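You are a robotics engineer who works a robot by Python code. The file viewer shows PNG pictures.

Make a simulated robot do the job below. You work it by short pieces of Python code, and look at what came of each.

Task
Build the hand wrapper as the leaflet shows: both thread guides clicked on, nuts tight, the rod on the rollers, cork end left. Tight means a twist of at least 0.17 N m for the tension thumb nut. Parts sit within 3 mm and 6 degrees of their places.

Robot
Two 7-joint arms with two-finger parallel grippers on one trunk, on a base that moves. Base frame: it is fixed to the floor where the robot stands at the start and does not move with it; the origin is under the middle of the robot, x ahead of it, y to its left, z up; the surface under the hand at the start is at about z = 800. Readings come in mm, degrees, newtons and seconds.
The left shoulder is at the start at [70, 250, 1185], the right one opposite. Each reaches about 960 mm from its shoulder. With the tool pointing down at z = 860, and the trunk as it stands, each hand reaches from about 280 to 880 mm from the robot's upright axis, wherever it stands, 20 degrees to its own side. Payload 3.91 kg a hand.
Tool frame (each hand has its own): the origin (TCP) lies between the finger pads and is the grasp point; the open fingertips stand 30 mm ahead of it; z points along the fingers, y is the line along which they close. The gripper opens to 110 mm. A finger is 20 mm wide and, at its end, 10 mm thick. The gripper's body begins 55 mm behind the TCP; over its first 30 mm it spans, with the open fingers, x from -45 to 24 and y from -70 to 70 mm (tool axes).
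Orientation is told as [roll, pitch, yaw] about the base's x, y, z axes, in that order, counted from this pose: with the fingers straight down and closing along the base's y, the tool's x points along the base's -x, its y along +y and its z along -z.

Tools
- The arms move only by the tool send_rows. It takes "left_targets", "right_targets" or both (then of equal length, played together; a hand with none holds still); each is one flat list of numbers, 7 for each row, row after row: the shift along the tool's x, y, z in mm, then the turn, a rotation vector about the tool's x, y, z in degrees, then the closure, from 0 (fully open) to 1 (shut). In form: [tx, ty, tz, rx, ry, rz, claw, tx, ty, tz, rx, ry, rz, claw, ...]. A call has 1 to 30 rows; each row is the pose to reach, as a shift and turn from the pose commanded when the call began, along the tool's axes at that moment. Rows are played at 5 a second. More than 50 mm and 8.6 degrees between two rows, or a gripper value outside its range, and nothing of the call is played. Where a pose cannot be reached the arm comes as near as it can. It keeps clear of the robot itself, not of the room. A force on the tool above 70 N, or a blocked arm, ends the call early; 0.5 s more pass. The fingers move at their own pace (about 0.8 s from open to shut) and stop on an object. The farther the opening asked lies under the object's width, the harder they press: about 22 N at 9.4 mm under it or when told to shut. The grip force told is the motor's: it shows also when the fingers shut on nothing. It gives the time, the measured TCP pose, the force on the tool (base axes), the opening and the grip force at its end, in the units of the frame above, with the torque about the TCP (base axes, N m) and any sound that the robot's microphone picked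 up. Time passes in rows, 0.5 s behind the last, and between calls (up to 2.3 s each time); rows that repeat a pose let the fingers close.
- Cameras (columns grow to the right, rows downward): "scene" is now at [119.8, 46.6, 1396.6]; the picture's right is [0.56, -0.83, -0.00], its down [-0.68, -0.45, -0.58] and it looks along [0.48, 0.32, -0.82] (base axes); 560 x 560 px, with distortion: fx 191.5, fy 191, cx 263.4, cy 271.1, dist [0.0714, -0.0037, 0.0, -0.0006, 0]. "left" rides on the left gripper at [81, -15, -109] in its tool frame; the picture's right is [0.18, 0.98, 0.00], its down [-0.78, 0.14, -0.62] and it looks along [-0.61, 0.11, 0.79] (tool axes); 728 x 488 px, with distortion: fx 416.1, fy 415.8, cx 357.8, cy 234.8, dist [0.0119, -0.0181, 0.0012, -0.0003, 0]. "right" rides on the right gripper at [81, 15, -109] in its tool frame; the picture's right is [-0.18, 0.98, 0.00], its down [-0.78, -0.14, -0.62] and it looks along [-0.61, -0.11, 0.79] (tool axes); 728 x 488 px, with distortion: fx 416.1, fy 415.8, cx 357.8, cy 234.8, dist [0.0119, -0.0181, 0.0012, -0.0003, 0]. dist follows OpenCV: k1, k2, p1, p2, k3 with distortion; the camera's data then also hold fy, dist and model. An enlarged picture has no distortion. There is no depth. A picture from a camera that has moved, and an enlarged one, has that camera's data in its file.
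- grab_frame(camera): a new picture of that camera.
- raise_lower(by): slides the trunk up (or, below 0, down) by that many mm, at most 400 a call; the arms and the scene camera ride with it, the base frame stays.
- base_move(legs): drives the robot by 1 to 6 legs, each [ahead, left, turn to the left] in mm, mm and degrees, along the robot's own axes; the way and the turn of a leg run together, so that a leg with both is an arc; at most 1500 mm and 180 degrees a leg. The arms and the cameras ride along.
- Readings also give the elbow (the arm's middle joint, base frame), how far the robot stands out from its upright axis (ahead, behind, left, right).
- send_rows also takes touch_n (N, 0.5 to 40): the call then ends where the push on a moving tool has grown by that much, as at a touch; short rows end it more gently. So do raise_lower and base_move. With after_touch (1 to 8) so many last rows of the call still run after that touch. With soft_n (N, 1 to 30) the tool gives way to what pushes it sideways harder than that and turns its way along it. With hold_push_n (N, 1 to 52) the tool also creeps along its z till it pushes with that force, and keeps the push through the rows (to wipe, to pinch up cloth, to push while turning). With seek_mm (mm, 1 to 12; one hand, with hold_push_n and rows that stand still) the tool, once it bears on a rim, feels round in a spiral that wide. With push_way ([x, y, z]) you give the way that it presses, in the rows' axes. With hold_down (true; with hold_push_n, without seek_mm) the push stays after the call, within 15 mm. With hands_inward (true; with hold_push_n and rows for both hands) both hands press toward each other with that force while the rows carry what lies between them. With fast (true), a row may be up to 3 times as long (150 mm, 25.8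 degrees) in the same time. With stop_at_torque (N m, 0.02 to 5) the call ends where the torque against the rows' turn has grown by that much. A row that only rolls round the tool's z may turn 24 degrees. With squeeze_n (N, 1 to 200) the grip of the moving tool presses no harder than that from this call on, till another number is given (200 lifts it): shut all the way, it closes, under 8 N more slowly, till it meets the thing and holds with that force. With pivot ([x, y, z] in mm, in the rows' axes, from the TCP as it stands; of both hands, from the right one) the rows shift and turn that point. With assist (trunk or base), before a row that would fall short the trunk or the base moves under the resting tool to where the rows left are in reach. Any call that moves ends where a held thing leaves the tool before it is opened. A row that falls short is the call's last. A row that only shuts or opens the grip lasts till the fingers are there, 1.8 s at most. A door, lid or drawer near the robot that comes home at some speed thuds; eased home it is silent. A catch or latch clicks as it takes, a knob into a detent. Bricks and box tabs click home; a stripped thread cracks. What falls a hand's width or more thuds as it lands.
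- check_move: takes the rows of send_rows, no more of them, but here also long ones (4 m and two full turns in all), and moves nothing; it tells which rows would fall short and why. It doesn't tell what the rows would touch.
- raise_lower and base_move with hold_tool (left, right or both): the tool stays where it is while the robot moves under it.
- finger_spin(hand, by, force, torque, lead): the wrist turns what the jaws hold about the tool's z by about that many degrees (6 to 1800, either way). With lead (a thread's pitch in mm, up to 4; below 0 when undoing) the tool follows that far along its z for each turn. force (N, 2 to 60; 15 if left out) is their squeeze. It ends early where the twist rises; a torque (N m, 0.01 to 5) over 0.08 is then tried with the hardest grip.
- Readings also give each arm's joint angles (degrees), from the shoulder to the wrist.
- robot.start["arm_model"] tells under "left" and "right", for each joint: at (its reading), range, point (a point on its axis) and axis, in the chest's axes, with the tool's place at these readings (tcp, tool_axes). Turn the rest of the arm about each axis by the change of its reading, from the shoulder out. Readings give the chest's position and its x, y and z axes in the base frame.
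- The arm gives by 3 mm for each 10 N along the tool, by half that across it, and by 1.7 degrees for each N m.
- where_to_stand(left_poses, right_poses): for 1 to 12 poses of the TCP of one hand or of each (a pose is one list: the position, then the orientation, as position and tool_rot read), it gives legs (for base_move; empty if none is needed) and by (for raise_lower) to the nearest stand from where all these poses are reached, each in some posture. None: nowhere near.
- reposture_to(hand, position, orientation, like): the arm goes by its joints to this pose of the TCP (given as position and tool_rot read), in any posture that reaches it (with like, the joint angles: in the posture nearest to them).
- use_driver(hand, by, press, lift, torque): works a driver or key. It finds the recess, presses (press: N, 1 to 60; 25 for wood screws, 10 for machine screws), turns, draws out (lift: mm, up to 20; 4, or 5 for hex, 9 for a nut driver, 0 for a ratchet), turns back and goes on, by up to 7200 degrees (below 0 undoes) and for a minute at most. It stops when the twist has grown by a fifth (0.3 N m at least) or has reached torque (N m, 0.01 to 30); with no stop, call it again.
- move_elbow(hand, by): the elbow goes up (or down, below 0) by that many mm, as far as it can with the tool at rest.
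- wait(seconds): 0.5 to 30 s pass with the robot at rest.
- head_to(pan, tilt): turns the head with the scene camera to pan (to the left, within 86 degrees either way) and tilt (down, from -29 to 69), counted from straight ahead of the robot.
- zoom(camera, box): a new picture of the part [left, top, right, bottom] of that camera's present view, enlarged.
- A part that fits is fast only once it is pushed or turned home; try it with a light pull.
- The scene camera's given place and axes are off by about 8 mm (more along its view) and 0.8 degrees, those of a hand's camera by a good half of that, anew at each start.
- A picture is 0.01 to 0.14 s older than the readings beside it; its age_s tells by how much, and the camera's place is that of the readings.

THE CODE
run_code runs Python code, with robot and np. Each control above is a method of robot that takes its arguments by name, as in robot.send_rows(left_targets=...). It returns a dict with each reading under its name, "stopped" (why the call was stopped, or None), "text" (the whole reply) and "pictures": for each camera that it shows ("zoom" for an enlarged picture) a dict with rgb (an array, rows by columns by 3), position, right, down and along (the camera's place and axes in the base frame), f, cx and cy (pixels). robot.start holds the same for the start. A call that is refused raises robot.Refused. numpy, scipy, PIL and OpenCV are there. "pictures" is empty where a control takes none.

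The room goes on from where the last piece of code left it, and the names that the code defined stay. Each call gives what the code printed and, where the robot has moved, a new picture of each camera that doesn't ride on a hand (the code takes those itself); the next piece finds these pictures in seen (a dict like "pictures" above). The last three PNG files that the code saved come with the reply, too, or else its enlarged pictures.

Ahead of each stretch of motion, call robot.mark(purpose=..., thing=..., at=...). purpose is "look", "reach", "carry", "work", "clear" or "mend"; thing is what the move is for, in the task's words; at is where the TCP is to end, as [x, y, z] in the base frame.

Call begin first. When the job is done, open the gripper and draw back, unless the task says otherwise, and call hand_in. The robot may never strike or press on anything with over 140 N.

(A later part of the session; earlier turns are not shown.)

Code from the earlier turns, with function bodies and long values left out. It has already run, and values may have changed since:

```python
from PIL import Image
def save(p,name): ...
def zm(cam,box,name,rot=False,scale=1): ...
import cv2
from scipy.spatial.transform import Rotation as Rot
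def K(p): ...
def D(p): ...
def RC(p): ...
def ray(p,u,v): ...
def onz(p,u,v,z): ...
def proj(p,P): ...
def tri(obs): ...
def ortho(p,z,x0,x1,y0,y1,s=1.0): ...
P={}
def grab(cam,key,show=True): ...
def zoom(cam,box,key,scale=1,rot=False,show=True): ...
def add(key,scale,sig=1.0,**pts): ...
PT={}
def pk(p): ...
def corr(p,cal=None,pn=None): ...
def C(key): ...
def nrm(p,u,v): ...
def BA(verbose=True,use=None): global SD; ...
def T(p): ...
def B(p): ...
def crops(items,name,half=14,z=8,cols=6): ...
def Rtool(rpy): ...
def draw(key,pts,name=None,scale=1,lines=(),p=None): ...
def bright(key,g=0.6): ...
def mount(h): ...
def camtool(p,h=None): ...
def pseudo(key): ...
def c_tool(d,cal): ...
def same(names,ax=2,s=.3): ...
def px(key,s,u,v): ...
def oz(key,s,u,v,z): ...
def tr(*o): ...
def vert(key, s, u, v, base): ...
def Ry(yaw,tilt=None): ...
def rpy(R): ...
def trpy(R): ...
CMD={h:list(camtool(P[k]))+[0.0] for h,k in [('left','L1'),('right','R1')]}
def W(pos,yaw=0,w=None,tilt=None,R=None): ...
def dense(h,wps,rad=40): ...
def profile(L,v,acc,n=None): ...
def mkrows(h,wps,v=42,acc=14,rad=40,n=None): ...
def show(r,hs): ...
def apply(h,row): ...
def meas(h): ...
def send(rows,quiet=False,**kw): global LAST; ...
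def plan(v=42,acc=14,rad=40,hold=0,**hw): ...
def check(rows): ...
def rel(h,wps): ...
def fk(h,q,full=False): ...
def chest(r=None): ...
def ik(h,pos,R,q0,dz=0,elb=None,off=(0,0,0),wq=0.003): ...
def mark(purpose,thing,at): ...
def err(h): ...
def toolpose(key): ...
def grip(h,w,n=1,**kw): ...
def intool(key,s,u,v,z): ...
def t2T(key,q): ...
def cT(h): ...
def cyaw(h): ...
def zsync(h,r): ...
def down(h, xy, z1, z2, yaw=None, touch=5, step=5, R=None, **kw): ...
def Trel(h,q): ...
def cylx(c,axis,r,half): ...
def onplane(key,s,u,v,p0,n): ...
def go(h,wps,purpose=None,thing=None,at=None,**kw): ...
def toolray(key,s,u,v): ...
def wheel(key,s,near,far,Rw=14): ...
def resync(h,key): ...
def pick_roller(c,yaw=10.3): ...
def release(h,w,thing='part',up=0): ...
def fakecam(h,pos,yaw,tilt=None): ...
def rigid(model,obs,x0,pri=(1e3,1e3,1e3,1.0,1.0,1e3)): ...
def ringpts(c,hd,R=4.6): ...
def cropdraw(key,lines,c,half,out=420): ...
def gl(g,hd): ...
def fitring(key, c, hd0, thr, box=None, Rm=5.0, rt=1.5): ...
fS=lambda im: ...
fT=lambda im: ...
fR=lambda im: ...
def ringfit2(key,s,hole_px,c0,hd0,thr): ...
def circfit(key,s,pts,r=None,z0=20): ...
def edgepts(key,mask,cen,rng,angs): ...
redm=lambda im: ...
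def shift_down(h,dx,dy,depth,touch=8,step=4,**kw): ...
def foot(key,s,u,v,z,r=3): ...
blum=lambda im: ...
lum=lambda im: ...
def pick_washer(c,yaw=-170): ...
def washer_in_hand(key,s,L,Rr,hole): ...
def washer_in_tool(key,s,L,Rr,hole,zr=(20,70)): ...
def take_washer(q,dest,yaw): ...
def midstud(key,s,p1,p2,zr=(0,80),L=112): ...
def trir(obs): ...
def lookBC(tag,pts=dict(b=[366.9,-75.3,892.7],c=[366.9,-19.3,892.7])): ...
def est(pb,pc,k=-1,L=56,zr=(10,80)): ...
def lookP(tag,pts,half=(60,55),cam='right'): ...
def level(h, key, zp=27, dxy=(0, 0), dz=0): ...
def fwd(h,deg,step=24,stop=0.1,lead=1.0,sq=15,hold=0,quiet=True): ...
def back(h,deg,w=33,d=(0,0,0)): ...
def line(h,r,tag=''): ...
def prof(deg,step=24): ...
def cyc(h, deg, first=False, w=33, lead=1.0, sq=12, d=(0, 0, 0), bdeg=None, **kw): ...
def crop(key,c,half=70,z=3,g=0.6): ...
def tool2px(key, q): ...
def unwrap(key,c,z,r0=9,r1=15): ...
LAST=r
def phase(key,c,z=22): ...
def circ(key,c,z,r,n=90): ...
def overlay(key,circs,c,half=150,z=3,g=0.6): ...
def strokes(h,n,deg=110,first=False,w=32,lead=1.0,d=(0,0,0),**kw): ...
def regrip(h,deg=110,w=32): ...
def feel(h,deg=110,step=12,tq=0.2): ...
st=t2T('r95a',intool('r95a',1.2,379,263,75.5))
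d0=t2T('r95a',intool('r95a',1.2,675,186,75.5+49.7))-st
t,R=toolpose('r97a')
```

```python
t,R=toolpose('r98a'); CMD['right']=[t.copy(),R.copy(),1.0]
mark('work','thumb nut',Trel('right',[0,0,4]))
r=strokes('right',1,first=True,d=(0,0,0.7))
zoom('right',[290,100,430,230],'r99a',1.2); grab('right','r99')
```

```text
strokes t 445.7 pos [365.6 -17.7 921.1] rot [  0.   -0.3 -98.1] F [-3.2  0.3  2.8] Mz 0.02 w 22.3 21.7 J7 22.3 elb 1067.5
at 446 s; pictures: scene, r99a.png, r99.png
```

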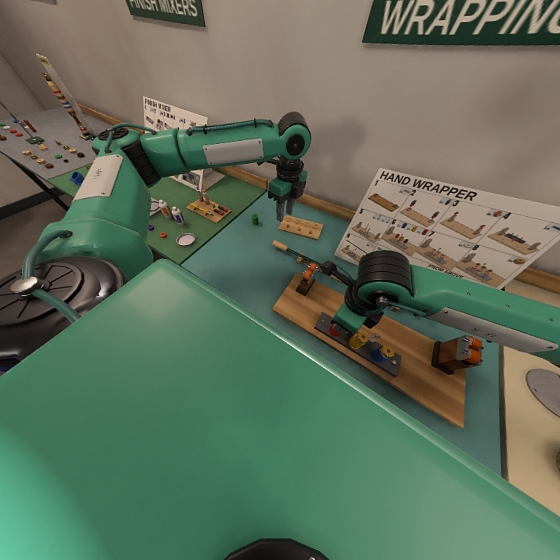

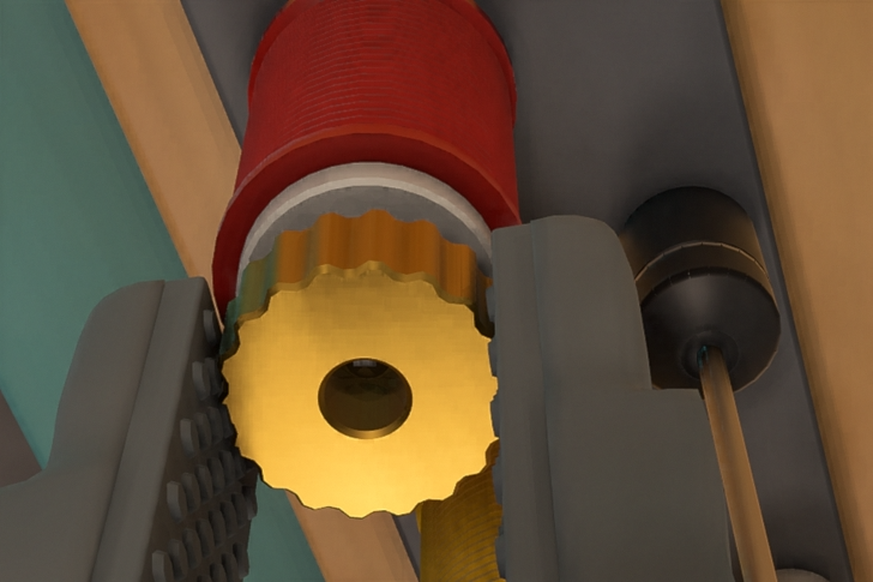

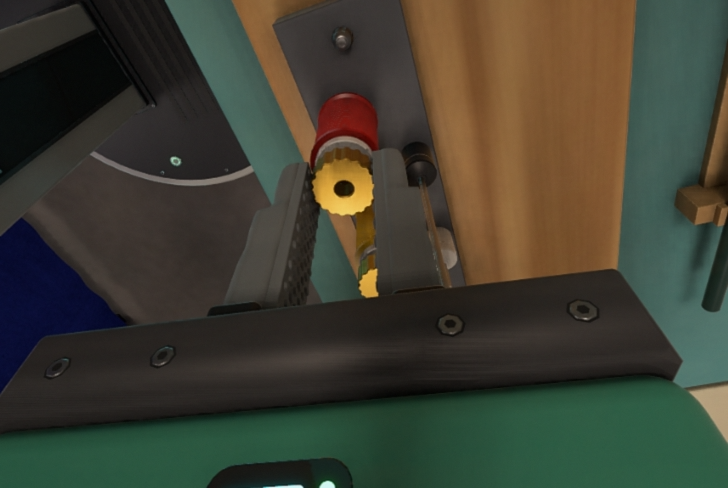

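```python
ims=[crop('r99a',(365,400),half=50,z=2)]
for i in range(5):
    r=strokes('right',2,d=(0,-0.3,-0.4) if i==0 else (0,0,0))
    k='r100_%d'%i; zoom('right',[290,100,430,230],k,1.2,show=(i==4)); ims.append(crop(k,(365,400),half=50,z=2))
    if r['stopped'] or np.linalg.norm(r['right_ft_force'])>8 or abs(r['right_wrist_torque'][2])>0.1: break
Image.fromarray(np.hstack(ims)).save('cmp1.png')
Image.fromarray(np.hstack([crop(k,(365,400),half=50,z=4),crop('r90a',(364,406),half=50,z=4)])).save('cmp2.png')
```

```text
strokes t 453.7 pos [366.2 -19.2 920.6] rot [ -0.1  -0.1 -97.8] F [-1.3  0.   0.3] Mz 0.0 w 22.8 21.8 J7 22.0 elb 1069.3  
strokes t 461.2 pos [365.4 -18.7 918.5] rot [  0.1  -0.3 -98.2] F [-1.2 -0.9  1. ] Mz -0.01 w 22.9 21.8 J7 22.6 elb 1067.3  
strokes t 468.9 pos [366.5 -17.6 917.7] rot [ -0.1   0.  -98.2] F [-1.5  1.4 -0.1] Mz 0.01 w 23.0 22.1 J7 22.2 elb 1069.7  
strokes t 476.8 pos [365.3 -18.8 918.5] rot [  0.   -0.2 -98.3] F [-1.8 -1.3  1.9] Mz 0.03 w 22.7 22.1 J7 22.5 elb 1069.0  
strokes t 484.8 pos [366.7 -20.2 918. ] rot [ -0.2  -0.1 -98.3] F [-3.3  0.6  0.8] Mz 0.02 w 22.4 22.6 J7 22.3 elb 1068.1
at 485 s; pictures: scene, r100_4.png, cmp1.png, cmp2.png
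```

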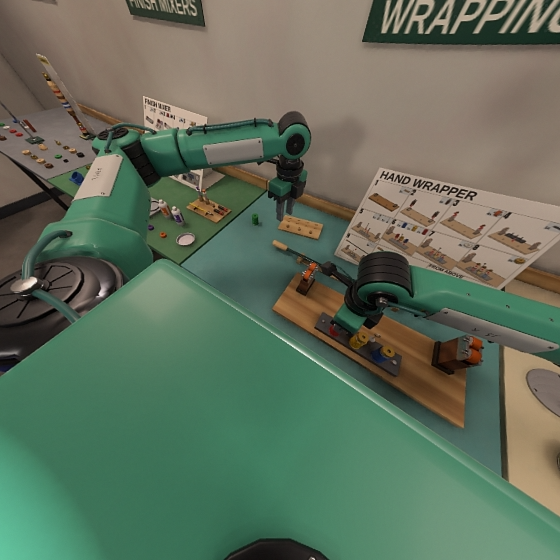

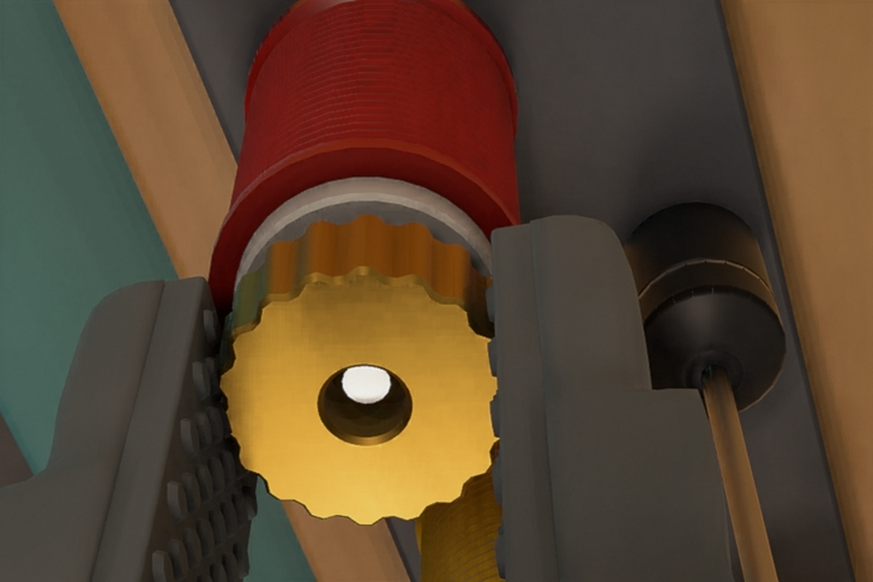

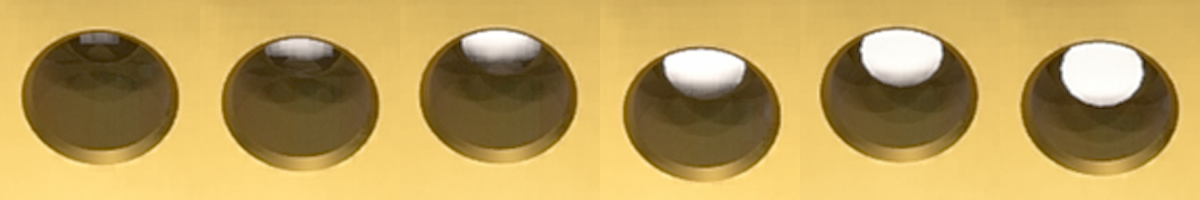

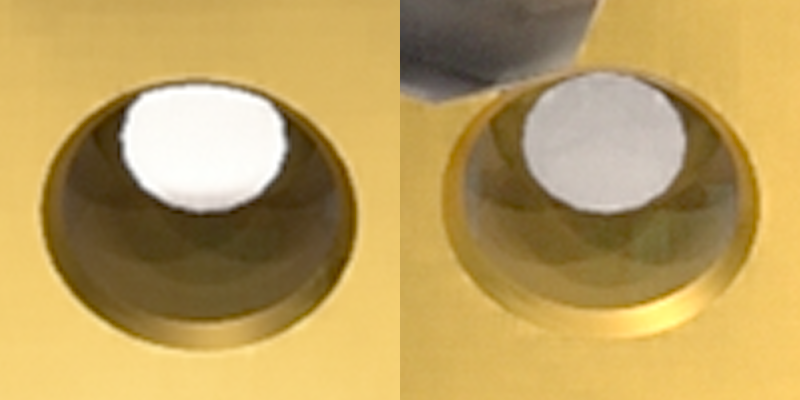

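```python
r=strokes('right',1)
for i in range(3):
    regrip('right'); r=feel('right')
    if r['stopped']: break
zoom('right',[290,100,430,230],'r101a',1.2)
```

```text
strokes t 488.8 pos [366.1 -20.4 918.1] rot [  0.1  -0.2 -97.7] F [-1.8 -1.1  1.9] Mz 0.01 w 22.9 21.8 J7 21.9 elb 1068.4  
regrip t 491.5 pos [366.7 -18.9 916.8] rot [ 0.  -0.2 12.1] F [0.1 3.4 0. ] Mz 0.02 w 22.9 22.0 J7 -86.3 elb 1117.9  
feel t 494.1 pos [364.6 -18.8 916.5] rot [  0.2   0.2 -98. ] F [-1.9 -1.2 -0.6] Mz 0.01 w 22.9 21.8 J7 22.4 elb 1068.3  
regrip t 496.7 pos [366.2 -18.2 916.9] rot [-0.2 -0.1 12.3] F [1.  0.  1.6] Mz 0.02 w 22.7 22.1 J7 -86.3 elb 1112.0  
feel t 498.4 pos [366.3 -18.4 916.3] rot [ -0.1  -0.1 -34.2] F [-1.9 -1.8  0.1] Mz -0.18 w 22.7 22.0 J7 -40.4 elb 1097.9 stopped in row 6 (right hand): the torque grew by the amount asked; the commanded pose is now the measured one
at 498 s; pictures: scene, r101a.png
```

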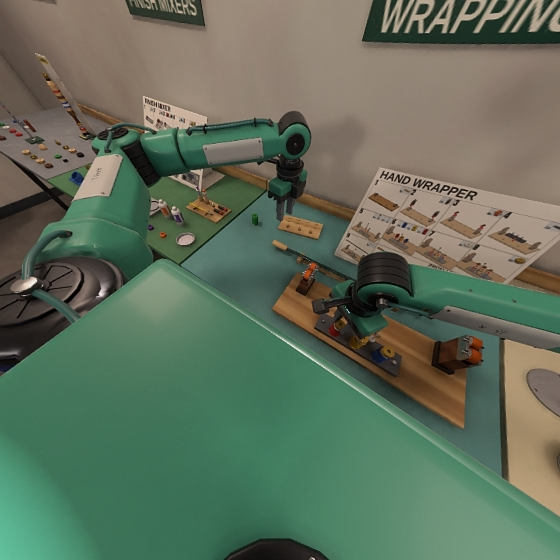

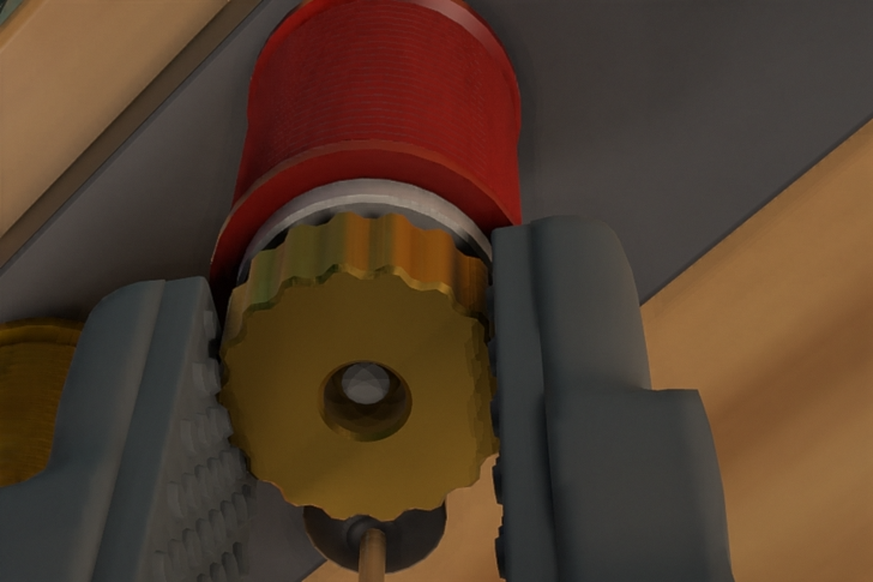

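```python
print(phase('r101a',(365,401),21.8))
t,R=toolpose('r101a'); CMD['right']=[t.copy(),R.copy(),1.0]
r=send({'right':np.array([[0,0,0,0,0,x,1.0] for x in (2,5,8,10)],float)},quiet=True); line('right',r)
zoom('right',[290,100,430,230],'r102a',1.2); print(phase('r102a',(365,401),21.8))
zoom('scene',[415,258,500,322],'s102a',1.8)
```

```text
(array([12.1, 10.7]), array([6.2, 4.8]))
 t 499.4 pos [366.2 -18.  916.3] rot [  0.1   0.  -43.4] F [ 0.6  3.2 -0.6] Mz 0.24 w 22.8 21.9 J7 -31.4 elb 1091.0  
(array([ 4.7, 17.7]), array([8., 1.]))
at 499 s; pictures: scene, r102a.png, s102a.png
```

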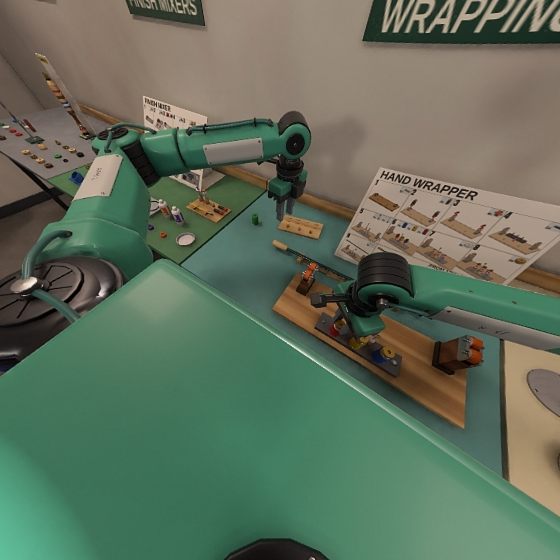

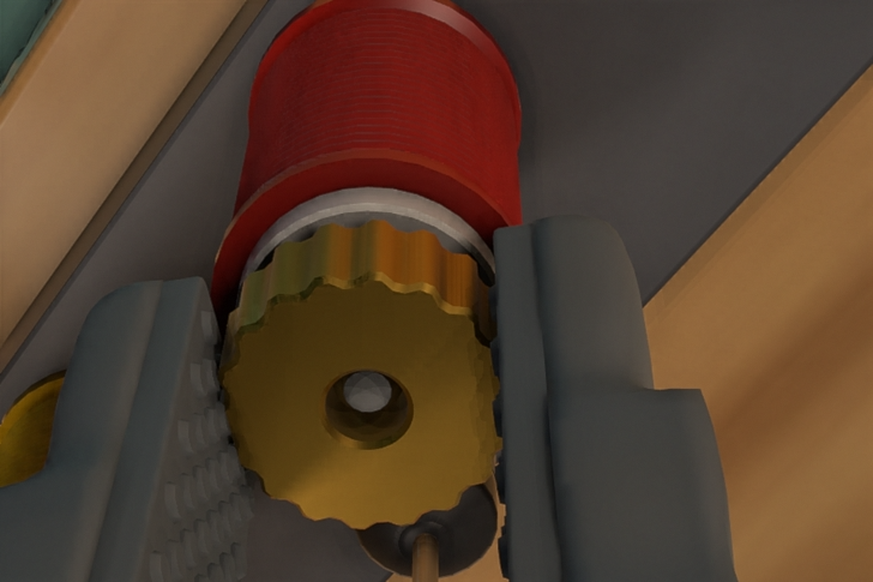

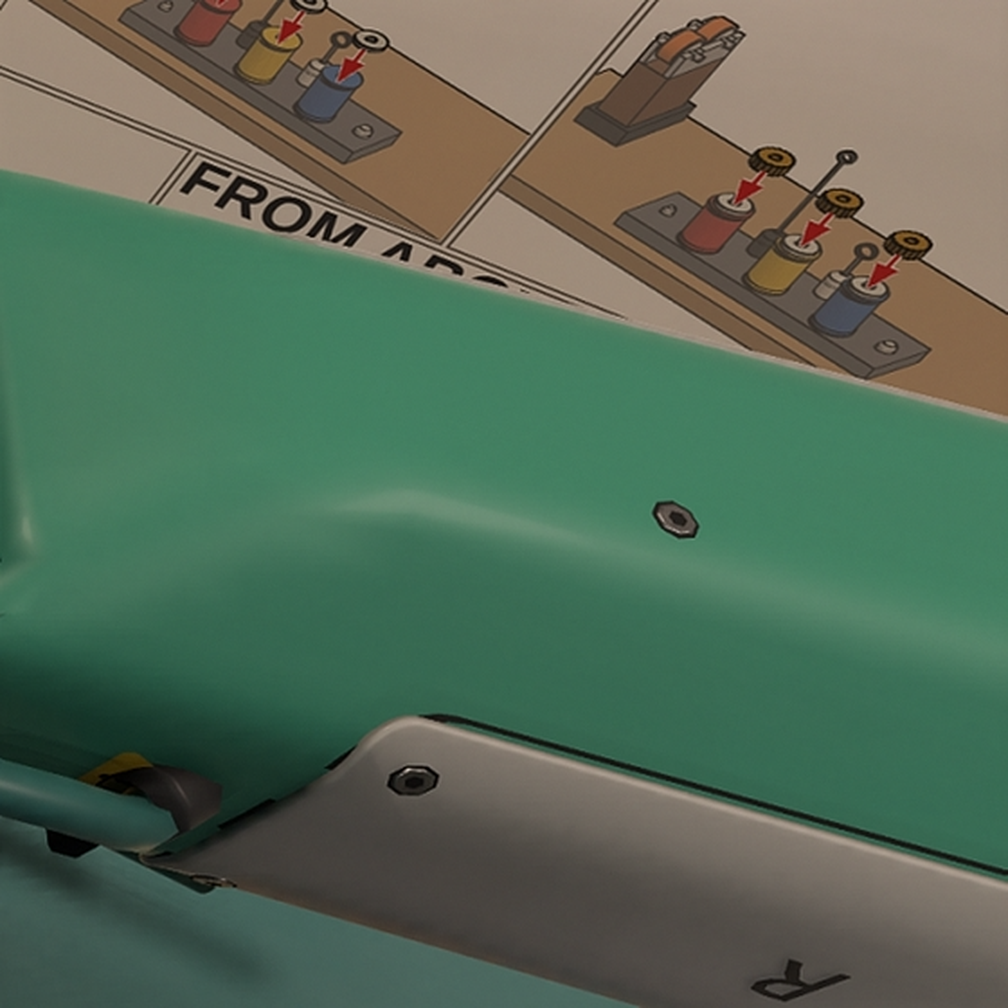

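```python
print([k for k in P if k.startswith('s')][:60])
for k in ('s1b','s1e'):
    im=np.asarray(P[k]['rgb']).astype(np.uint8); print(k,im.shape,P[k]['f']); Image.fromarray(cv2.resize(im,None,fx=1.8,fy=1.8,interpolation=cv2.INTER_CUBIC)).save(k+'x.png')
print({k:np.round(T(v),1) for k,v in PT.items() if k[0] in 'bru' or 'cork' in k or 'tip' in k})
```

```text
['s1a', 's1b', 's1c', 's1d', 's1e', 's1f', 's5a', 's6a', 's10a', 's10b', 's11a', 's15a', 's17a', 's18a', 's20a', 's22a', 's22b', 's25a', 's25b', 's25c', 's26a', 's27a', 's32a', 's33a', 's36a', 's37a', 's39a', 's41a', 's42a', 's43a', 's44a', 's45a', 's46a', 's47a', 's48a', 's49a', 's50a', 's52a', 's52b', 's58a', 's62a', 's67a', 's68', 's74a', 's75', 's75a', 's78a', 's81', 's83a', 's102a']
s1b (560, 560, 3) 931.4
s1e (560, 560, 3) 863.8
{'red': array([710.9, 399.7, 842.2]), 'blu': array([ 564.9, -294.5,  842.2]), 'bFR': array([ 501.5, -314.9,  823.3]), 'r1L': array([744. , 348.8, 822.6]), 'r1R': array([750.2, 315.4, 822.6]), 'r2L': array([751.3, 309.3, 822.6]), 'r4L': array([765.5, 230.7, 822.6]), 'r3L': array([758.4, 269.9, 822.6]), 'r3R': array([764.5, 236.5, 822.6]), 'r2R': array([757.2, 276. , 822.6]), 'r4R': array([771.5, 197.2, 822.6]), 'bFL': array([502.5, 163.5, 823.4]), 'bsp': array([ 365.2, -133.4,  940.3])}
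at 499 s; pictures: s1bx.png, s1ex.png
```

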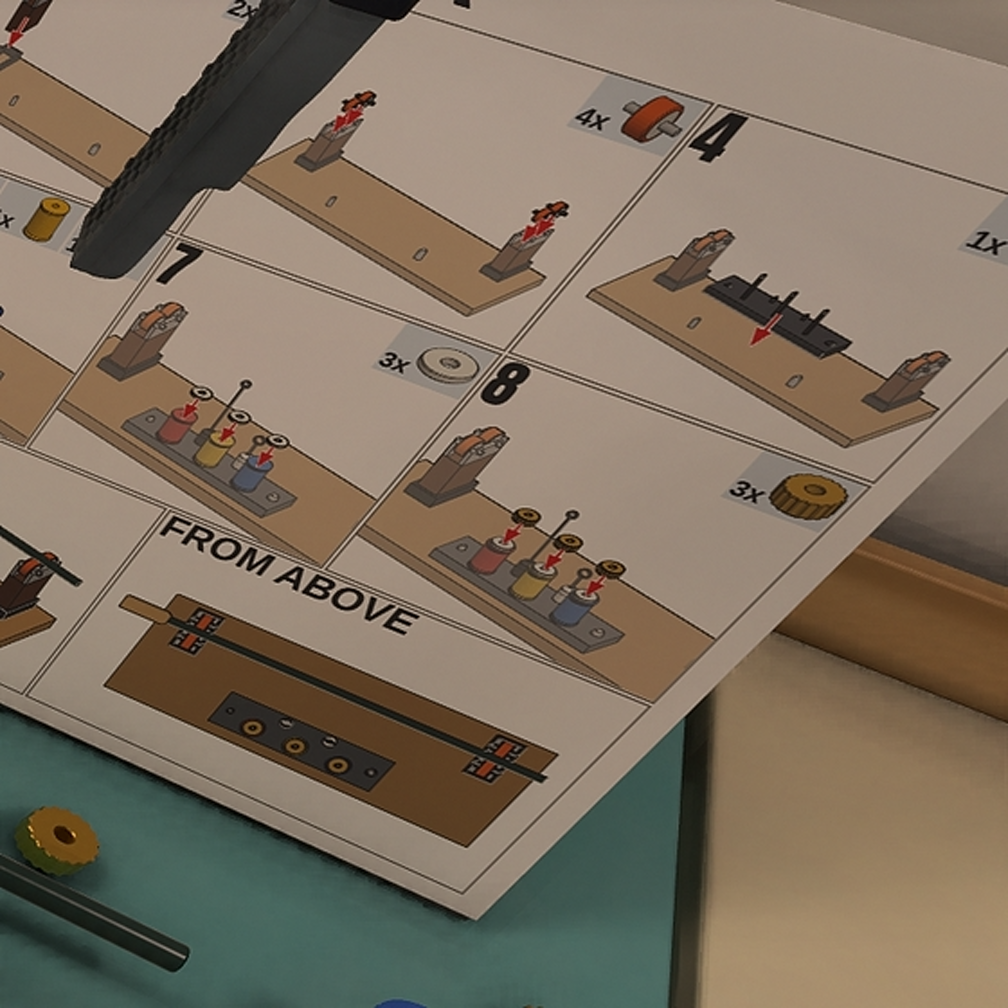

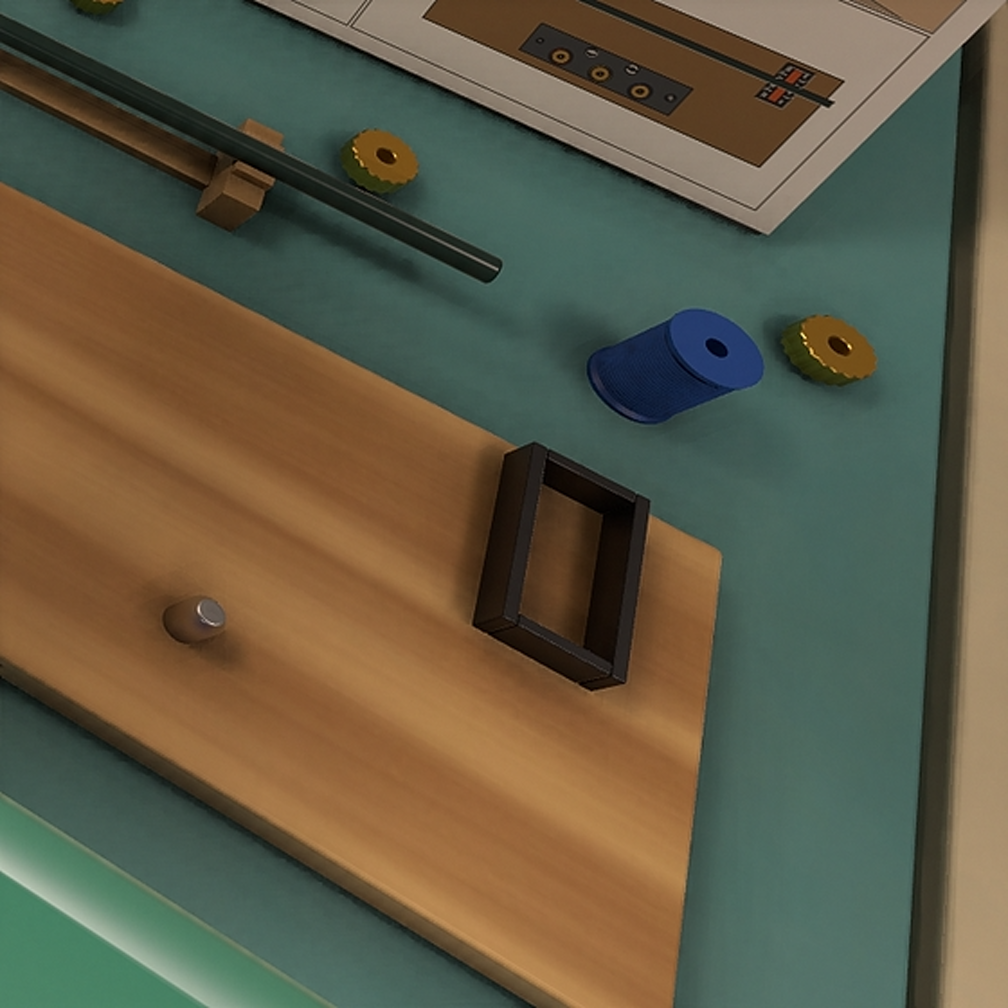

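```python
release('right',34,'thumb nut')
p=cT('right'); y0=trpy(CMD['right'][1])[2]
t,R=meas('left'); print('left',T(t),trpy(R),cT('left'),trpy(CMD['left'][1])); CMD['left'][0]=t.copy(); CMD['left'][1]=R.copy()
rows=plan(rad=25,right=[W([p[0],p[1],1020],y0,34),W([385,-150,1040],-20,60),W([440,-370,1040],0,90)],left=[W([570,130,985],-93,35),W([568.8,50,950],-91,35),W([568.8,50,900],-91,35)])
print(len(rows['left']),check(rows))
```

```text
left [ 572.27  271.17 1001.95] [  -0.04    0.32 -100.68] [ 570.  270. 1000.] [   0.    0. -100.]
13 every row is in reach
at 500 s; pictures: scene
```

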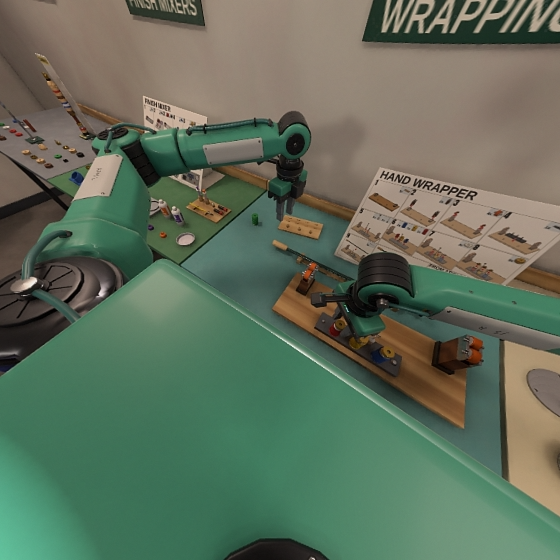

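```python
rows=plan(rad=22,v=38,right=[W([p[0],p[1],1022],y0,34),W([385,-150,1040],-25,45),W([440,-365,1040],0,60)],left=[W([570,130,985],-93,35),W([568.8,50,950],-91,35),W([568.8,50,900],-91,35)])
k=check(rows); assert 'every row' in k,k
mark('reach','rod',[568.8,50,900])
r=send(rows)
grab('left','l103'); grab('right','r103'); zoom('scene',[415,250,495,330],'s103a',2)
```

```text
right pos [ 442.3 -365.5 1038.6] rot [ 0.5 -0.1  0.4] cmd [ 440. -365. 1040.] F [-0.2 -0.5  0.7] M [-0.04 -0.01  0.01] w 60.1 0.1 J [  80   75  -68  126  -86  100 -130] elb [ 189 -630 1158]
left pos [567.8  51.4 900.7] rot [ -0.3   0.3 -91. ] cmd [568.8  50.  900. ] F [0.3 0.3 0.3] M [-0.   -0.01 -0.01] w 34.7 0.0 J [ 79  25 -88  97  80 -89 -18] elb [ 438  400 1105]
t 504.6 stopped: None chest z 1173.8 {"left joints allow a turn about the tool's z of": [150.0, -200.0], "right joints allow a turn about the tool's z of": [300.0, -40.0]}
  camTCP [ 441.5 -365.4 1039.9] [ 0.38 -0.15  0.33]
  camTCP [569.6  48.8 900.7] [ -0.3    0.15 -91.21]
at 505 s; pictures: scene, l103.png, r103.png, s103a.png
```

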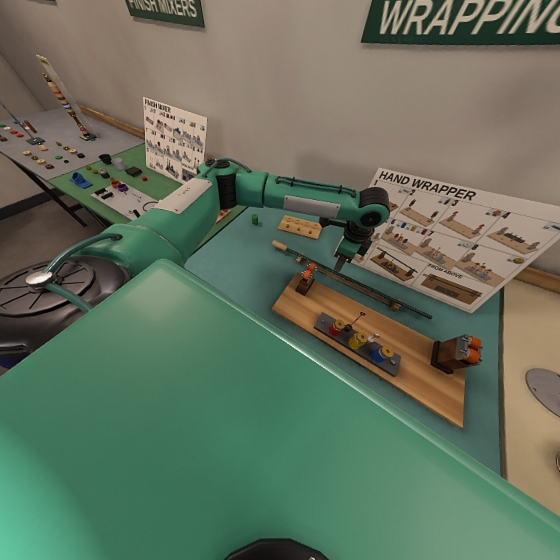

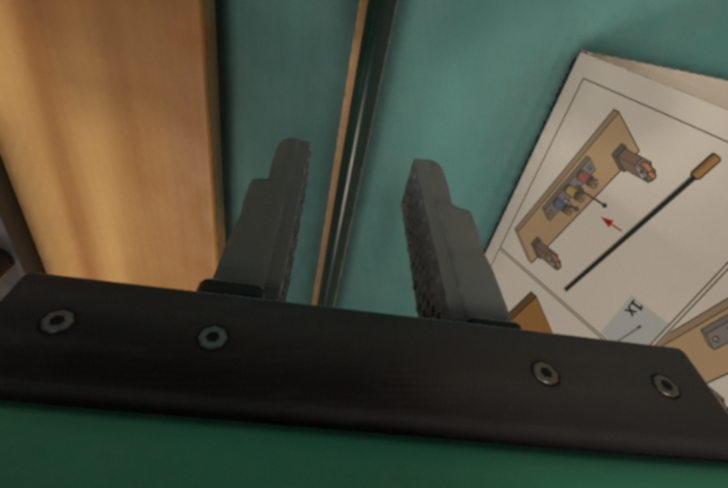

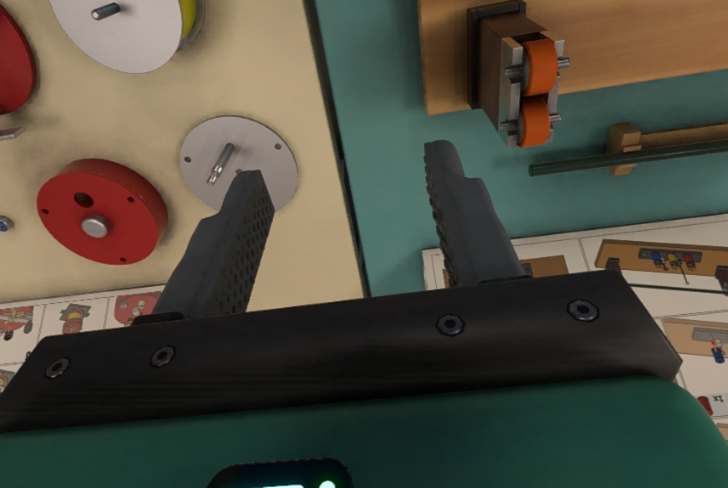

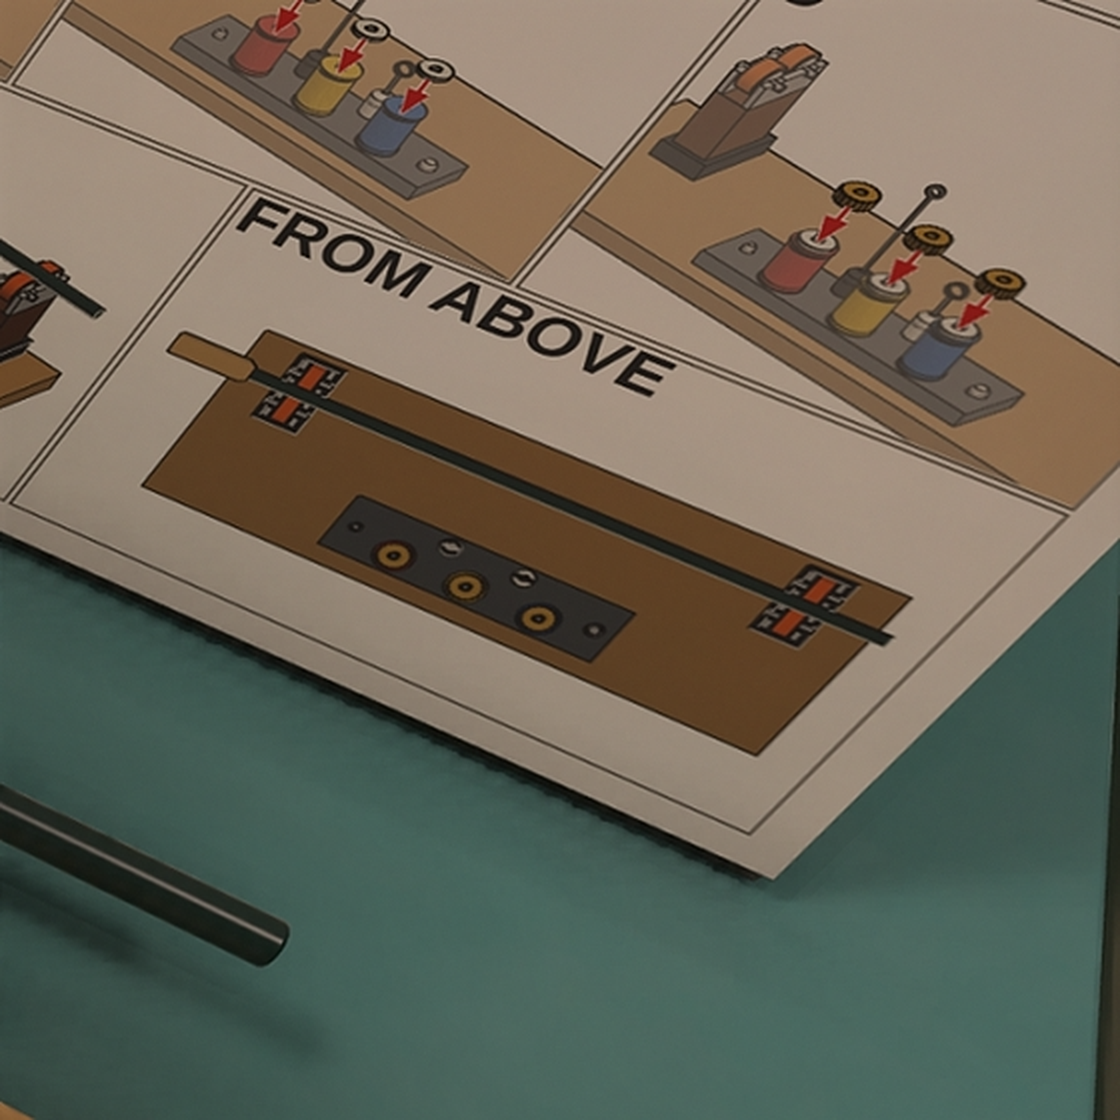

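```python
acc=[np.asarray(zoom('scene',[415,250,495,330],'tmp',show=False)['rgb']).astype(np.float32) for i in range(6)]
im=np.mean(acc,0)
src=(np.array([[268,329],[912,598],[757,755],[143,485]],float)+.5)/2-.5
S=3; Wb=160
dst=np.array([[0,0],[480,0],[480,Wb],[0,Wb]],float)*S+[80*S,20*S]
H,_=cv2.findHomography(src,dst); rect=cv2.warpPerspective(im,H,(600*S,200*S),flags=cv2.INTER_CUBIC)
rect=(np.clip(rect/rect.max(),0,1)**.7*255).astype(np.uint8)
Image.fromarray(rect).save('rect.png')
def ruler(x0,x1,name):
    c=cv2.resize(rect[10*S:100*S,(80+x0)*S:(80+x1)*S],None,fx=2.5,fy=2.5,interpolation=cv2.INTER_CUBIC)
    for x in range(x0,x1,10):
        X=int((x-x0)*S*2.5); cv2.line(c,(X,0),(X,25),(255,0,255),1); cv2.putText(c,str(x),(X+2,20),0,0.45,(0,0,255),1)
    Image.fromarray(c).save(name)
ruler(-70,80,'rl.png'); ruler(390,510,'rr.png')
```

```text
at 505 s; pictures: rect.png, rl.png, rr.png
```

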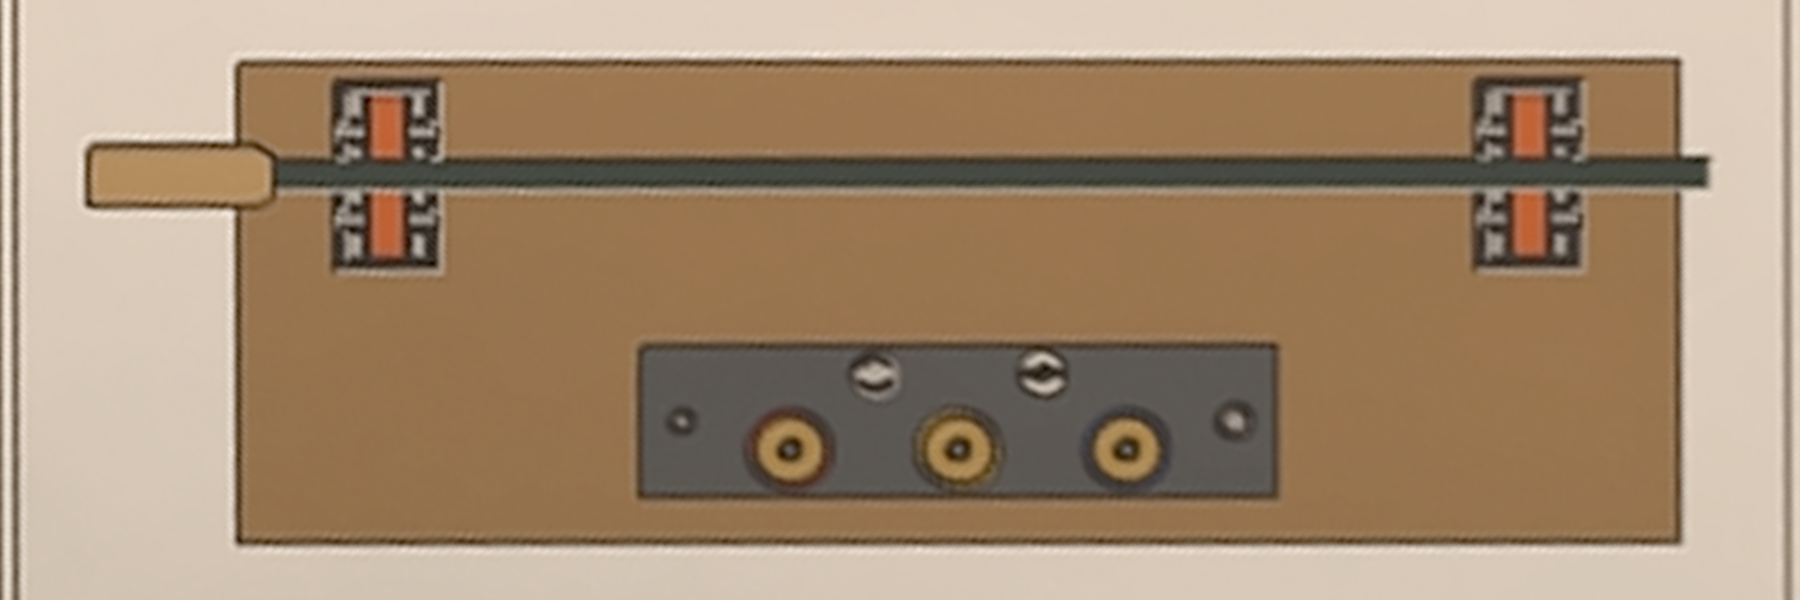

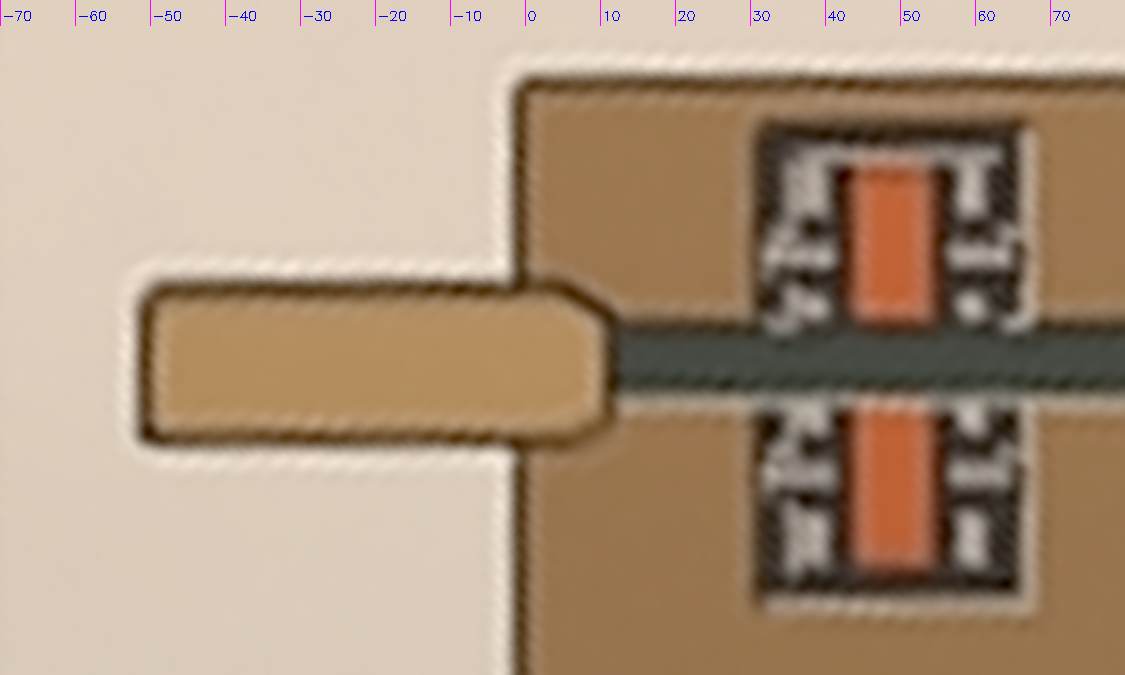

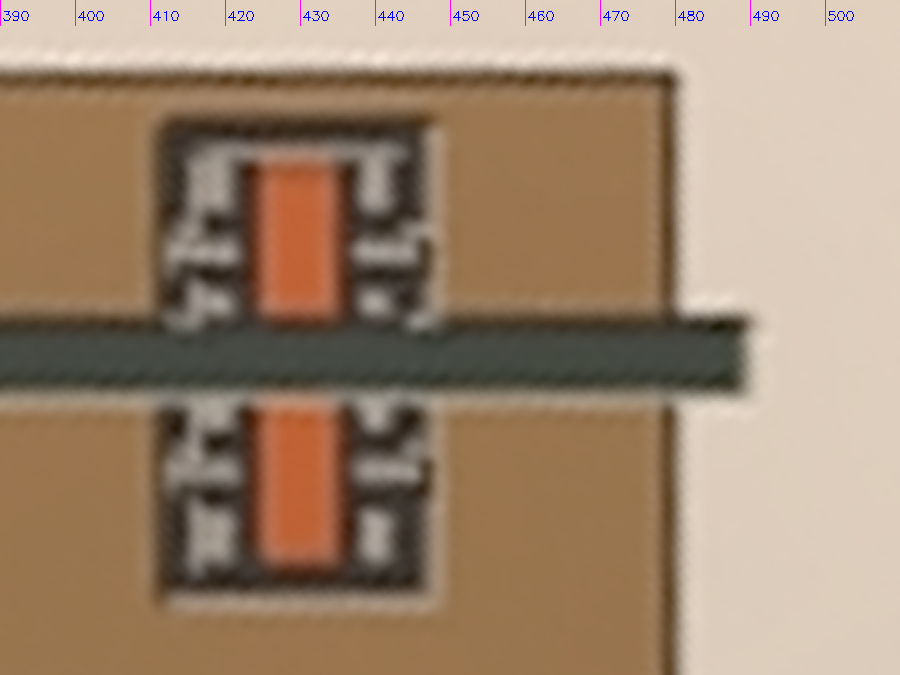

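```python
zoom('left',[270,0,450,320],'l103a',1.4); zoom('right',[490,110,610,220],'r103a',1.2); zoom('scene',[262,225,312,275],'s103b',1.5)
```

```text
at 505 s; pictures: l103a.png, r103a.png, s103b.png
```

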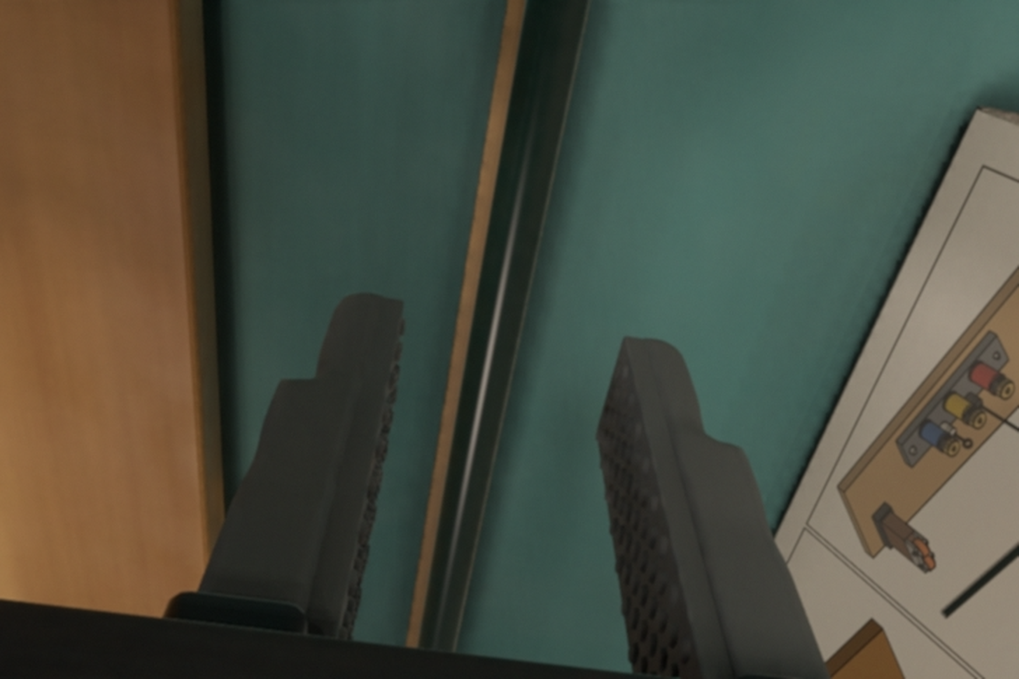

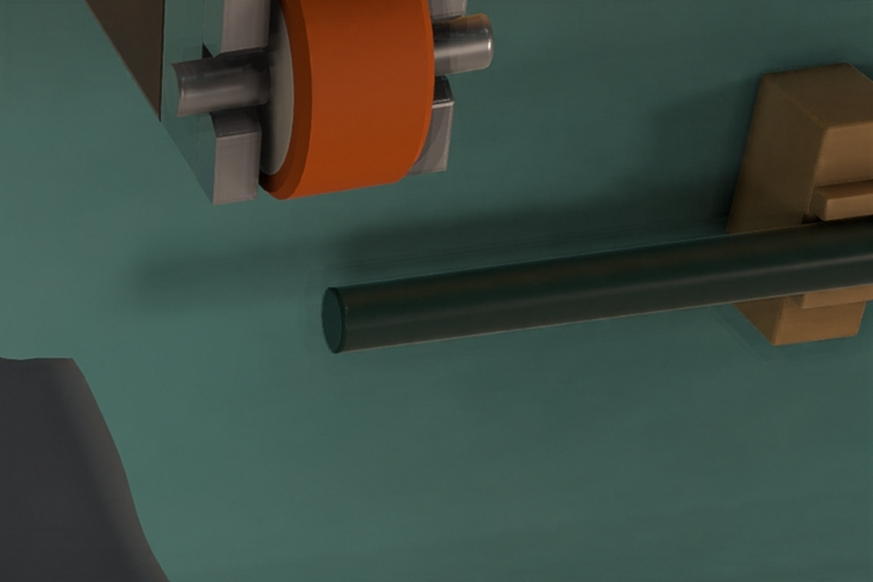

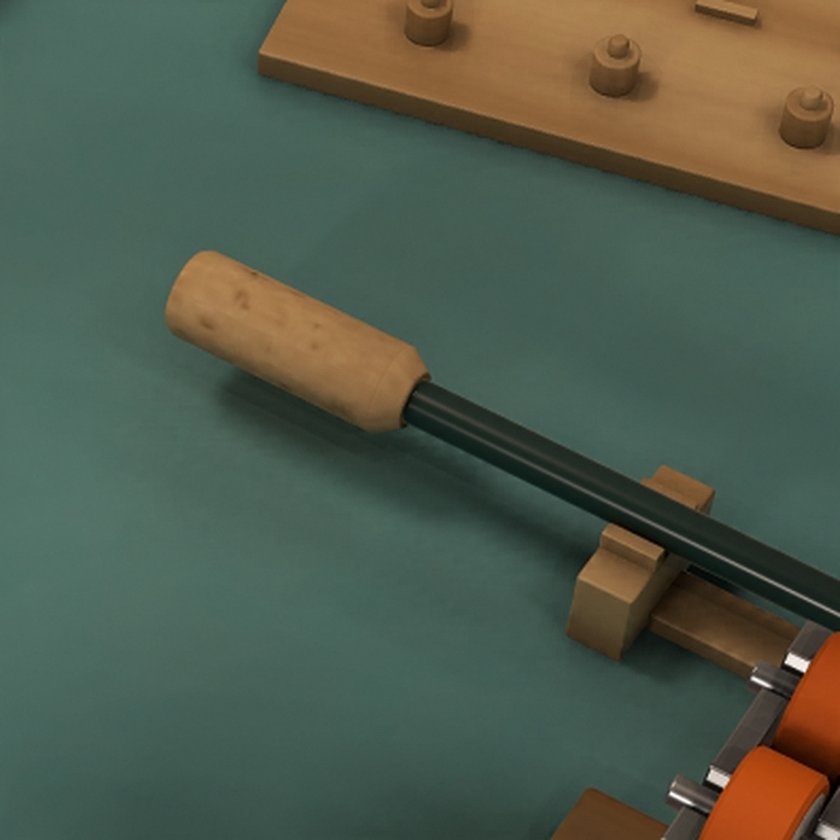

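```python
for z in (826,828,830,832):
    a=(oz('l103a',1.4,526,5,z)+oz('l103a',1.4,589,5,z))/2; b=(oz('l103a',1.4,420,645,z)+oz('l103a',1.4,457,648,z))/2
    print(z,'leftcam',np.round(a,1),np.round(b,1),'dia',round(oz('l103a',1.4,589,5,z)[0]-oz('l103a',1.4,526,5,z)[0],1),'tip R',np.round(oz('r103a',1.2,333,320,z),1),'tip S',np.round(oz('s103a',2,274,944,z),1),'neck S',np.round(oz('s103b',1.5,418,402,z),1),'end',np.round(oz('s103b',1.5,189,290,z),1))
t,R=toolpose('l103a'); print(T(t))
print('finger corners',intool('l103a',1.4,402,301,30),intool('l103a',1.4,625,338,30))
```

```text
826 leftcam [571.1  97.9 826. ] [568.3 -69.5 826. ] dia 11.0 tip R [ 566.3 -229.5  826. ] tip S [ 565.8 -232.2  826. ] neck S [574.6 246.  826. ] end [575.9 308.8 826. ]
828 leftcam [571.   98.2 828. ] [568.2 -67.3 828. ] dia 10.8 tip R [ 565.  -230.3  828. ] tip S [ 564.2 -231.2  828. ] neck S [573.  245.2 828. ] end [574.2 307.8 828. ]
830 leftcam [570.8  98.5 830. ] [568.1 -65.1 830. ] dia 10.7 tip R [ 563.7 -231.   830. ] tip S [ 562.6 -230.3  830. ] neck S [571.3 244.5 830. ] end [572.6 306.9 830. ]
832 leftcam [570.7  98.8 832. ] [568.  -62.9 832. ] dia 10.6 tip R [ 562.5 -231.7  832. ] tip S [ 560.9 -229.3  832. ] neck S [569.7 243.8 832. ] end [570.9 305.9 832. ]
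[569.58  48.83 900.72]
finger corners [  9.91 -18.53  30.  ] [ 9.71 18.5  30.  ]
at 505 s; pictures: none, as the robot has not moved
```

```python
t,R=toolpose('l103a'); R2=Rtool(LAST['left_tool_rot']); CMD['left'][0]=(t+np.array(LAST['left_position']))/2; CMD['left'][1]=Rot.from_matrix([R,R2]).mean().as_matrix()
print(cT('left'))
r=go('left',[W([569.7,50,875],-91,30),W([569.7,50,847],-91,26)],'reach','rod',v=25,acc=10,rad=8)
zoom('left',[270,0,450,320],'l104a',1.4)
```

```text
[568.69  50.09 900.71]
left pos [569.8  50.7 846.5] rot [  0.1   0.2 -91. ] cmd [569.7  50.  847. ] F [-0.8  0.2 -0.6] M [0.01 0.01 0.01] w 26.5 0.0 J [ 75  24 -90  95  75 -85 -19] elb [ 432  395 1074]
t 506.4 stopped: None chest z 1173.8 {"left joints allow a turn about the tool's z of": [150.0, -210.0]}
  camTCP [569.4  49.1 845.8] [  0.24   0.13 -91.08]
at 506 s; pictures: scene, l104a.png
```

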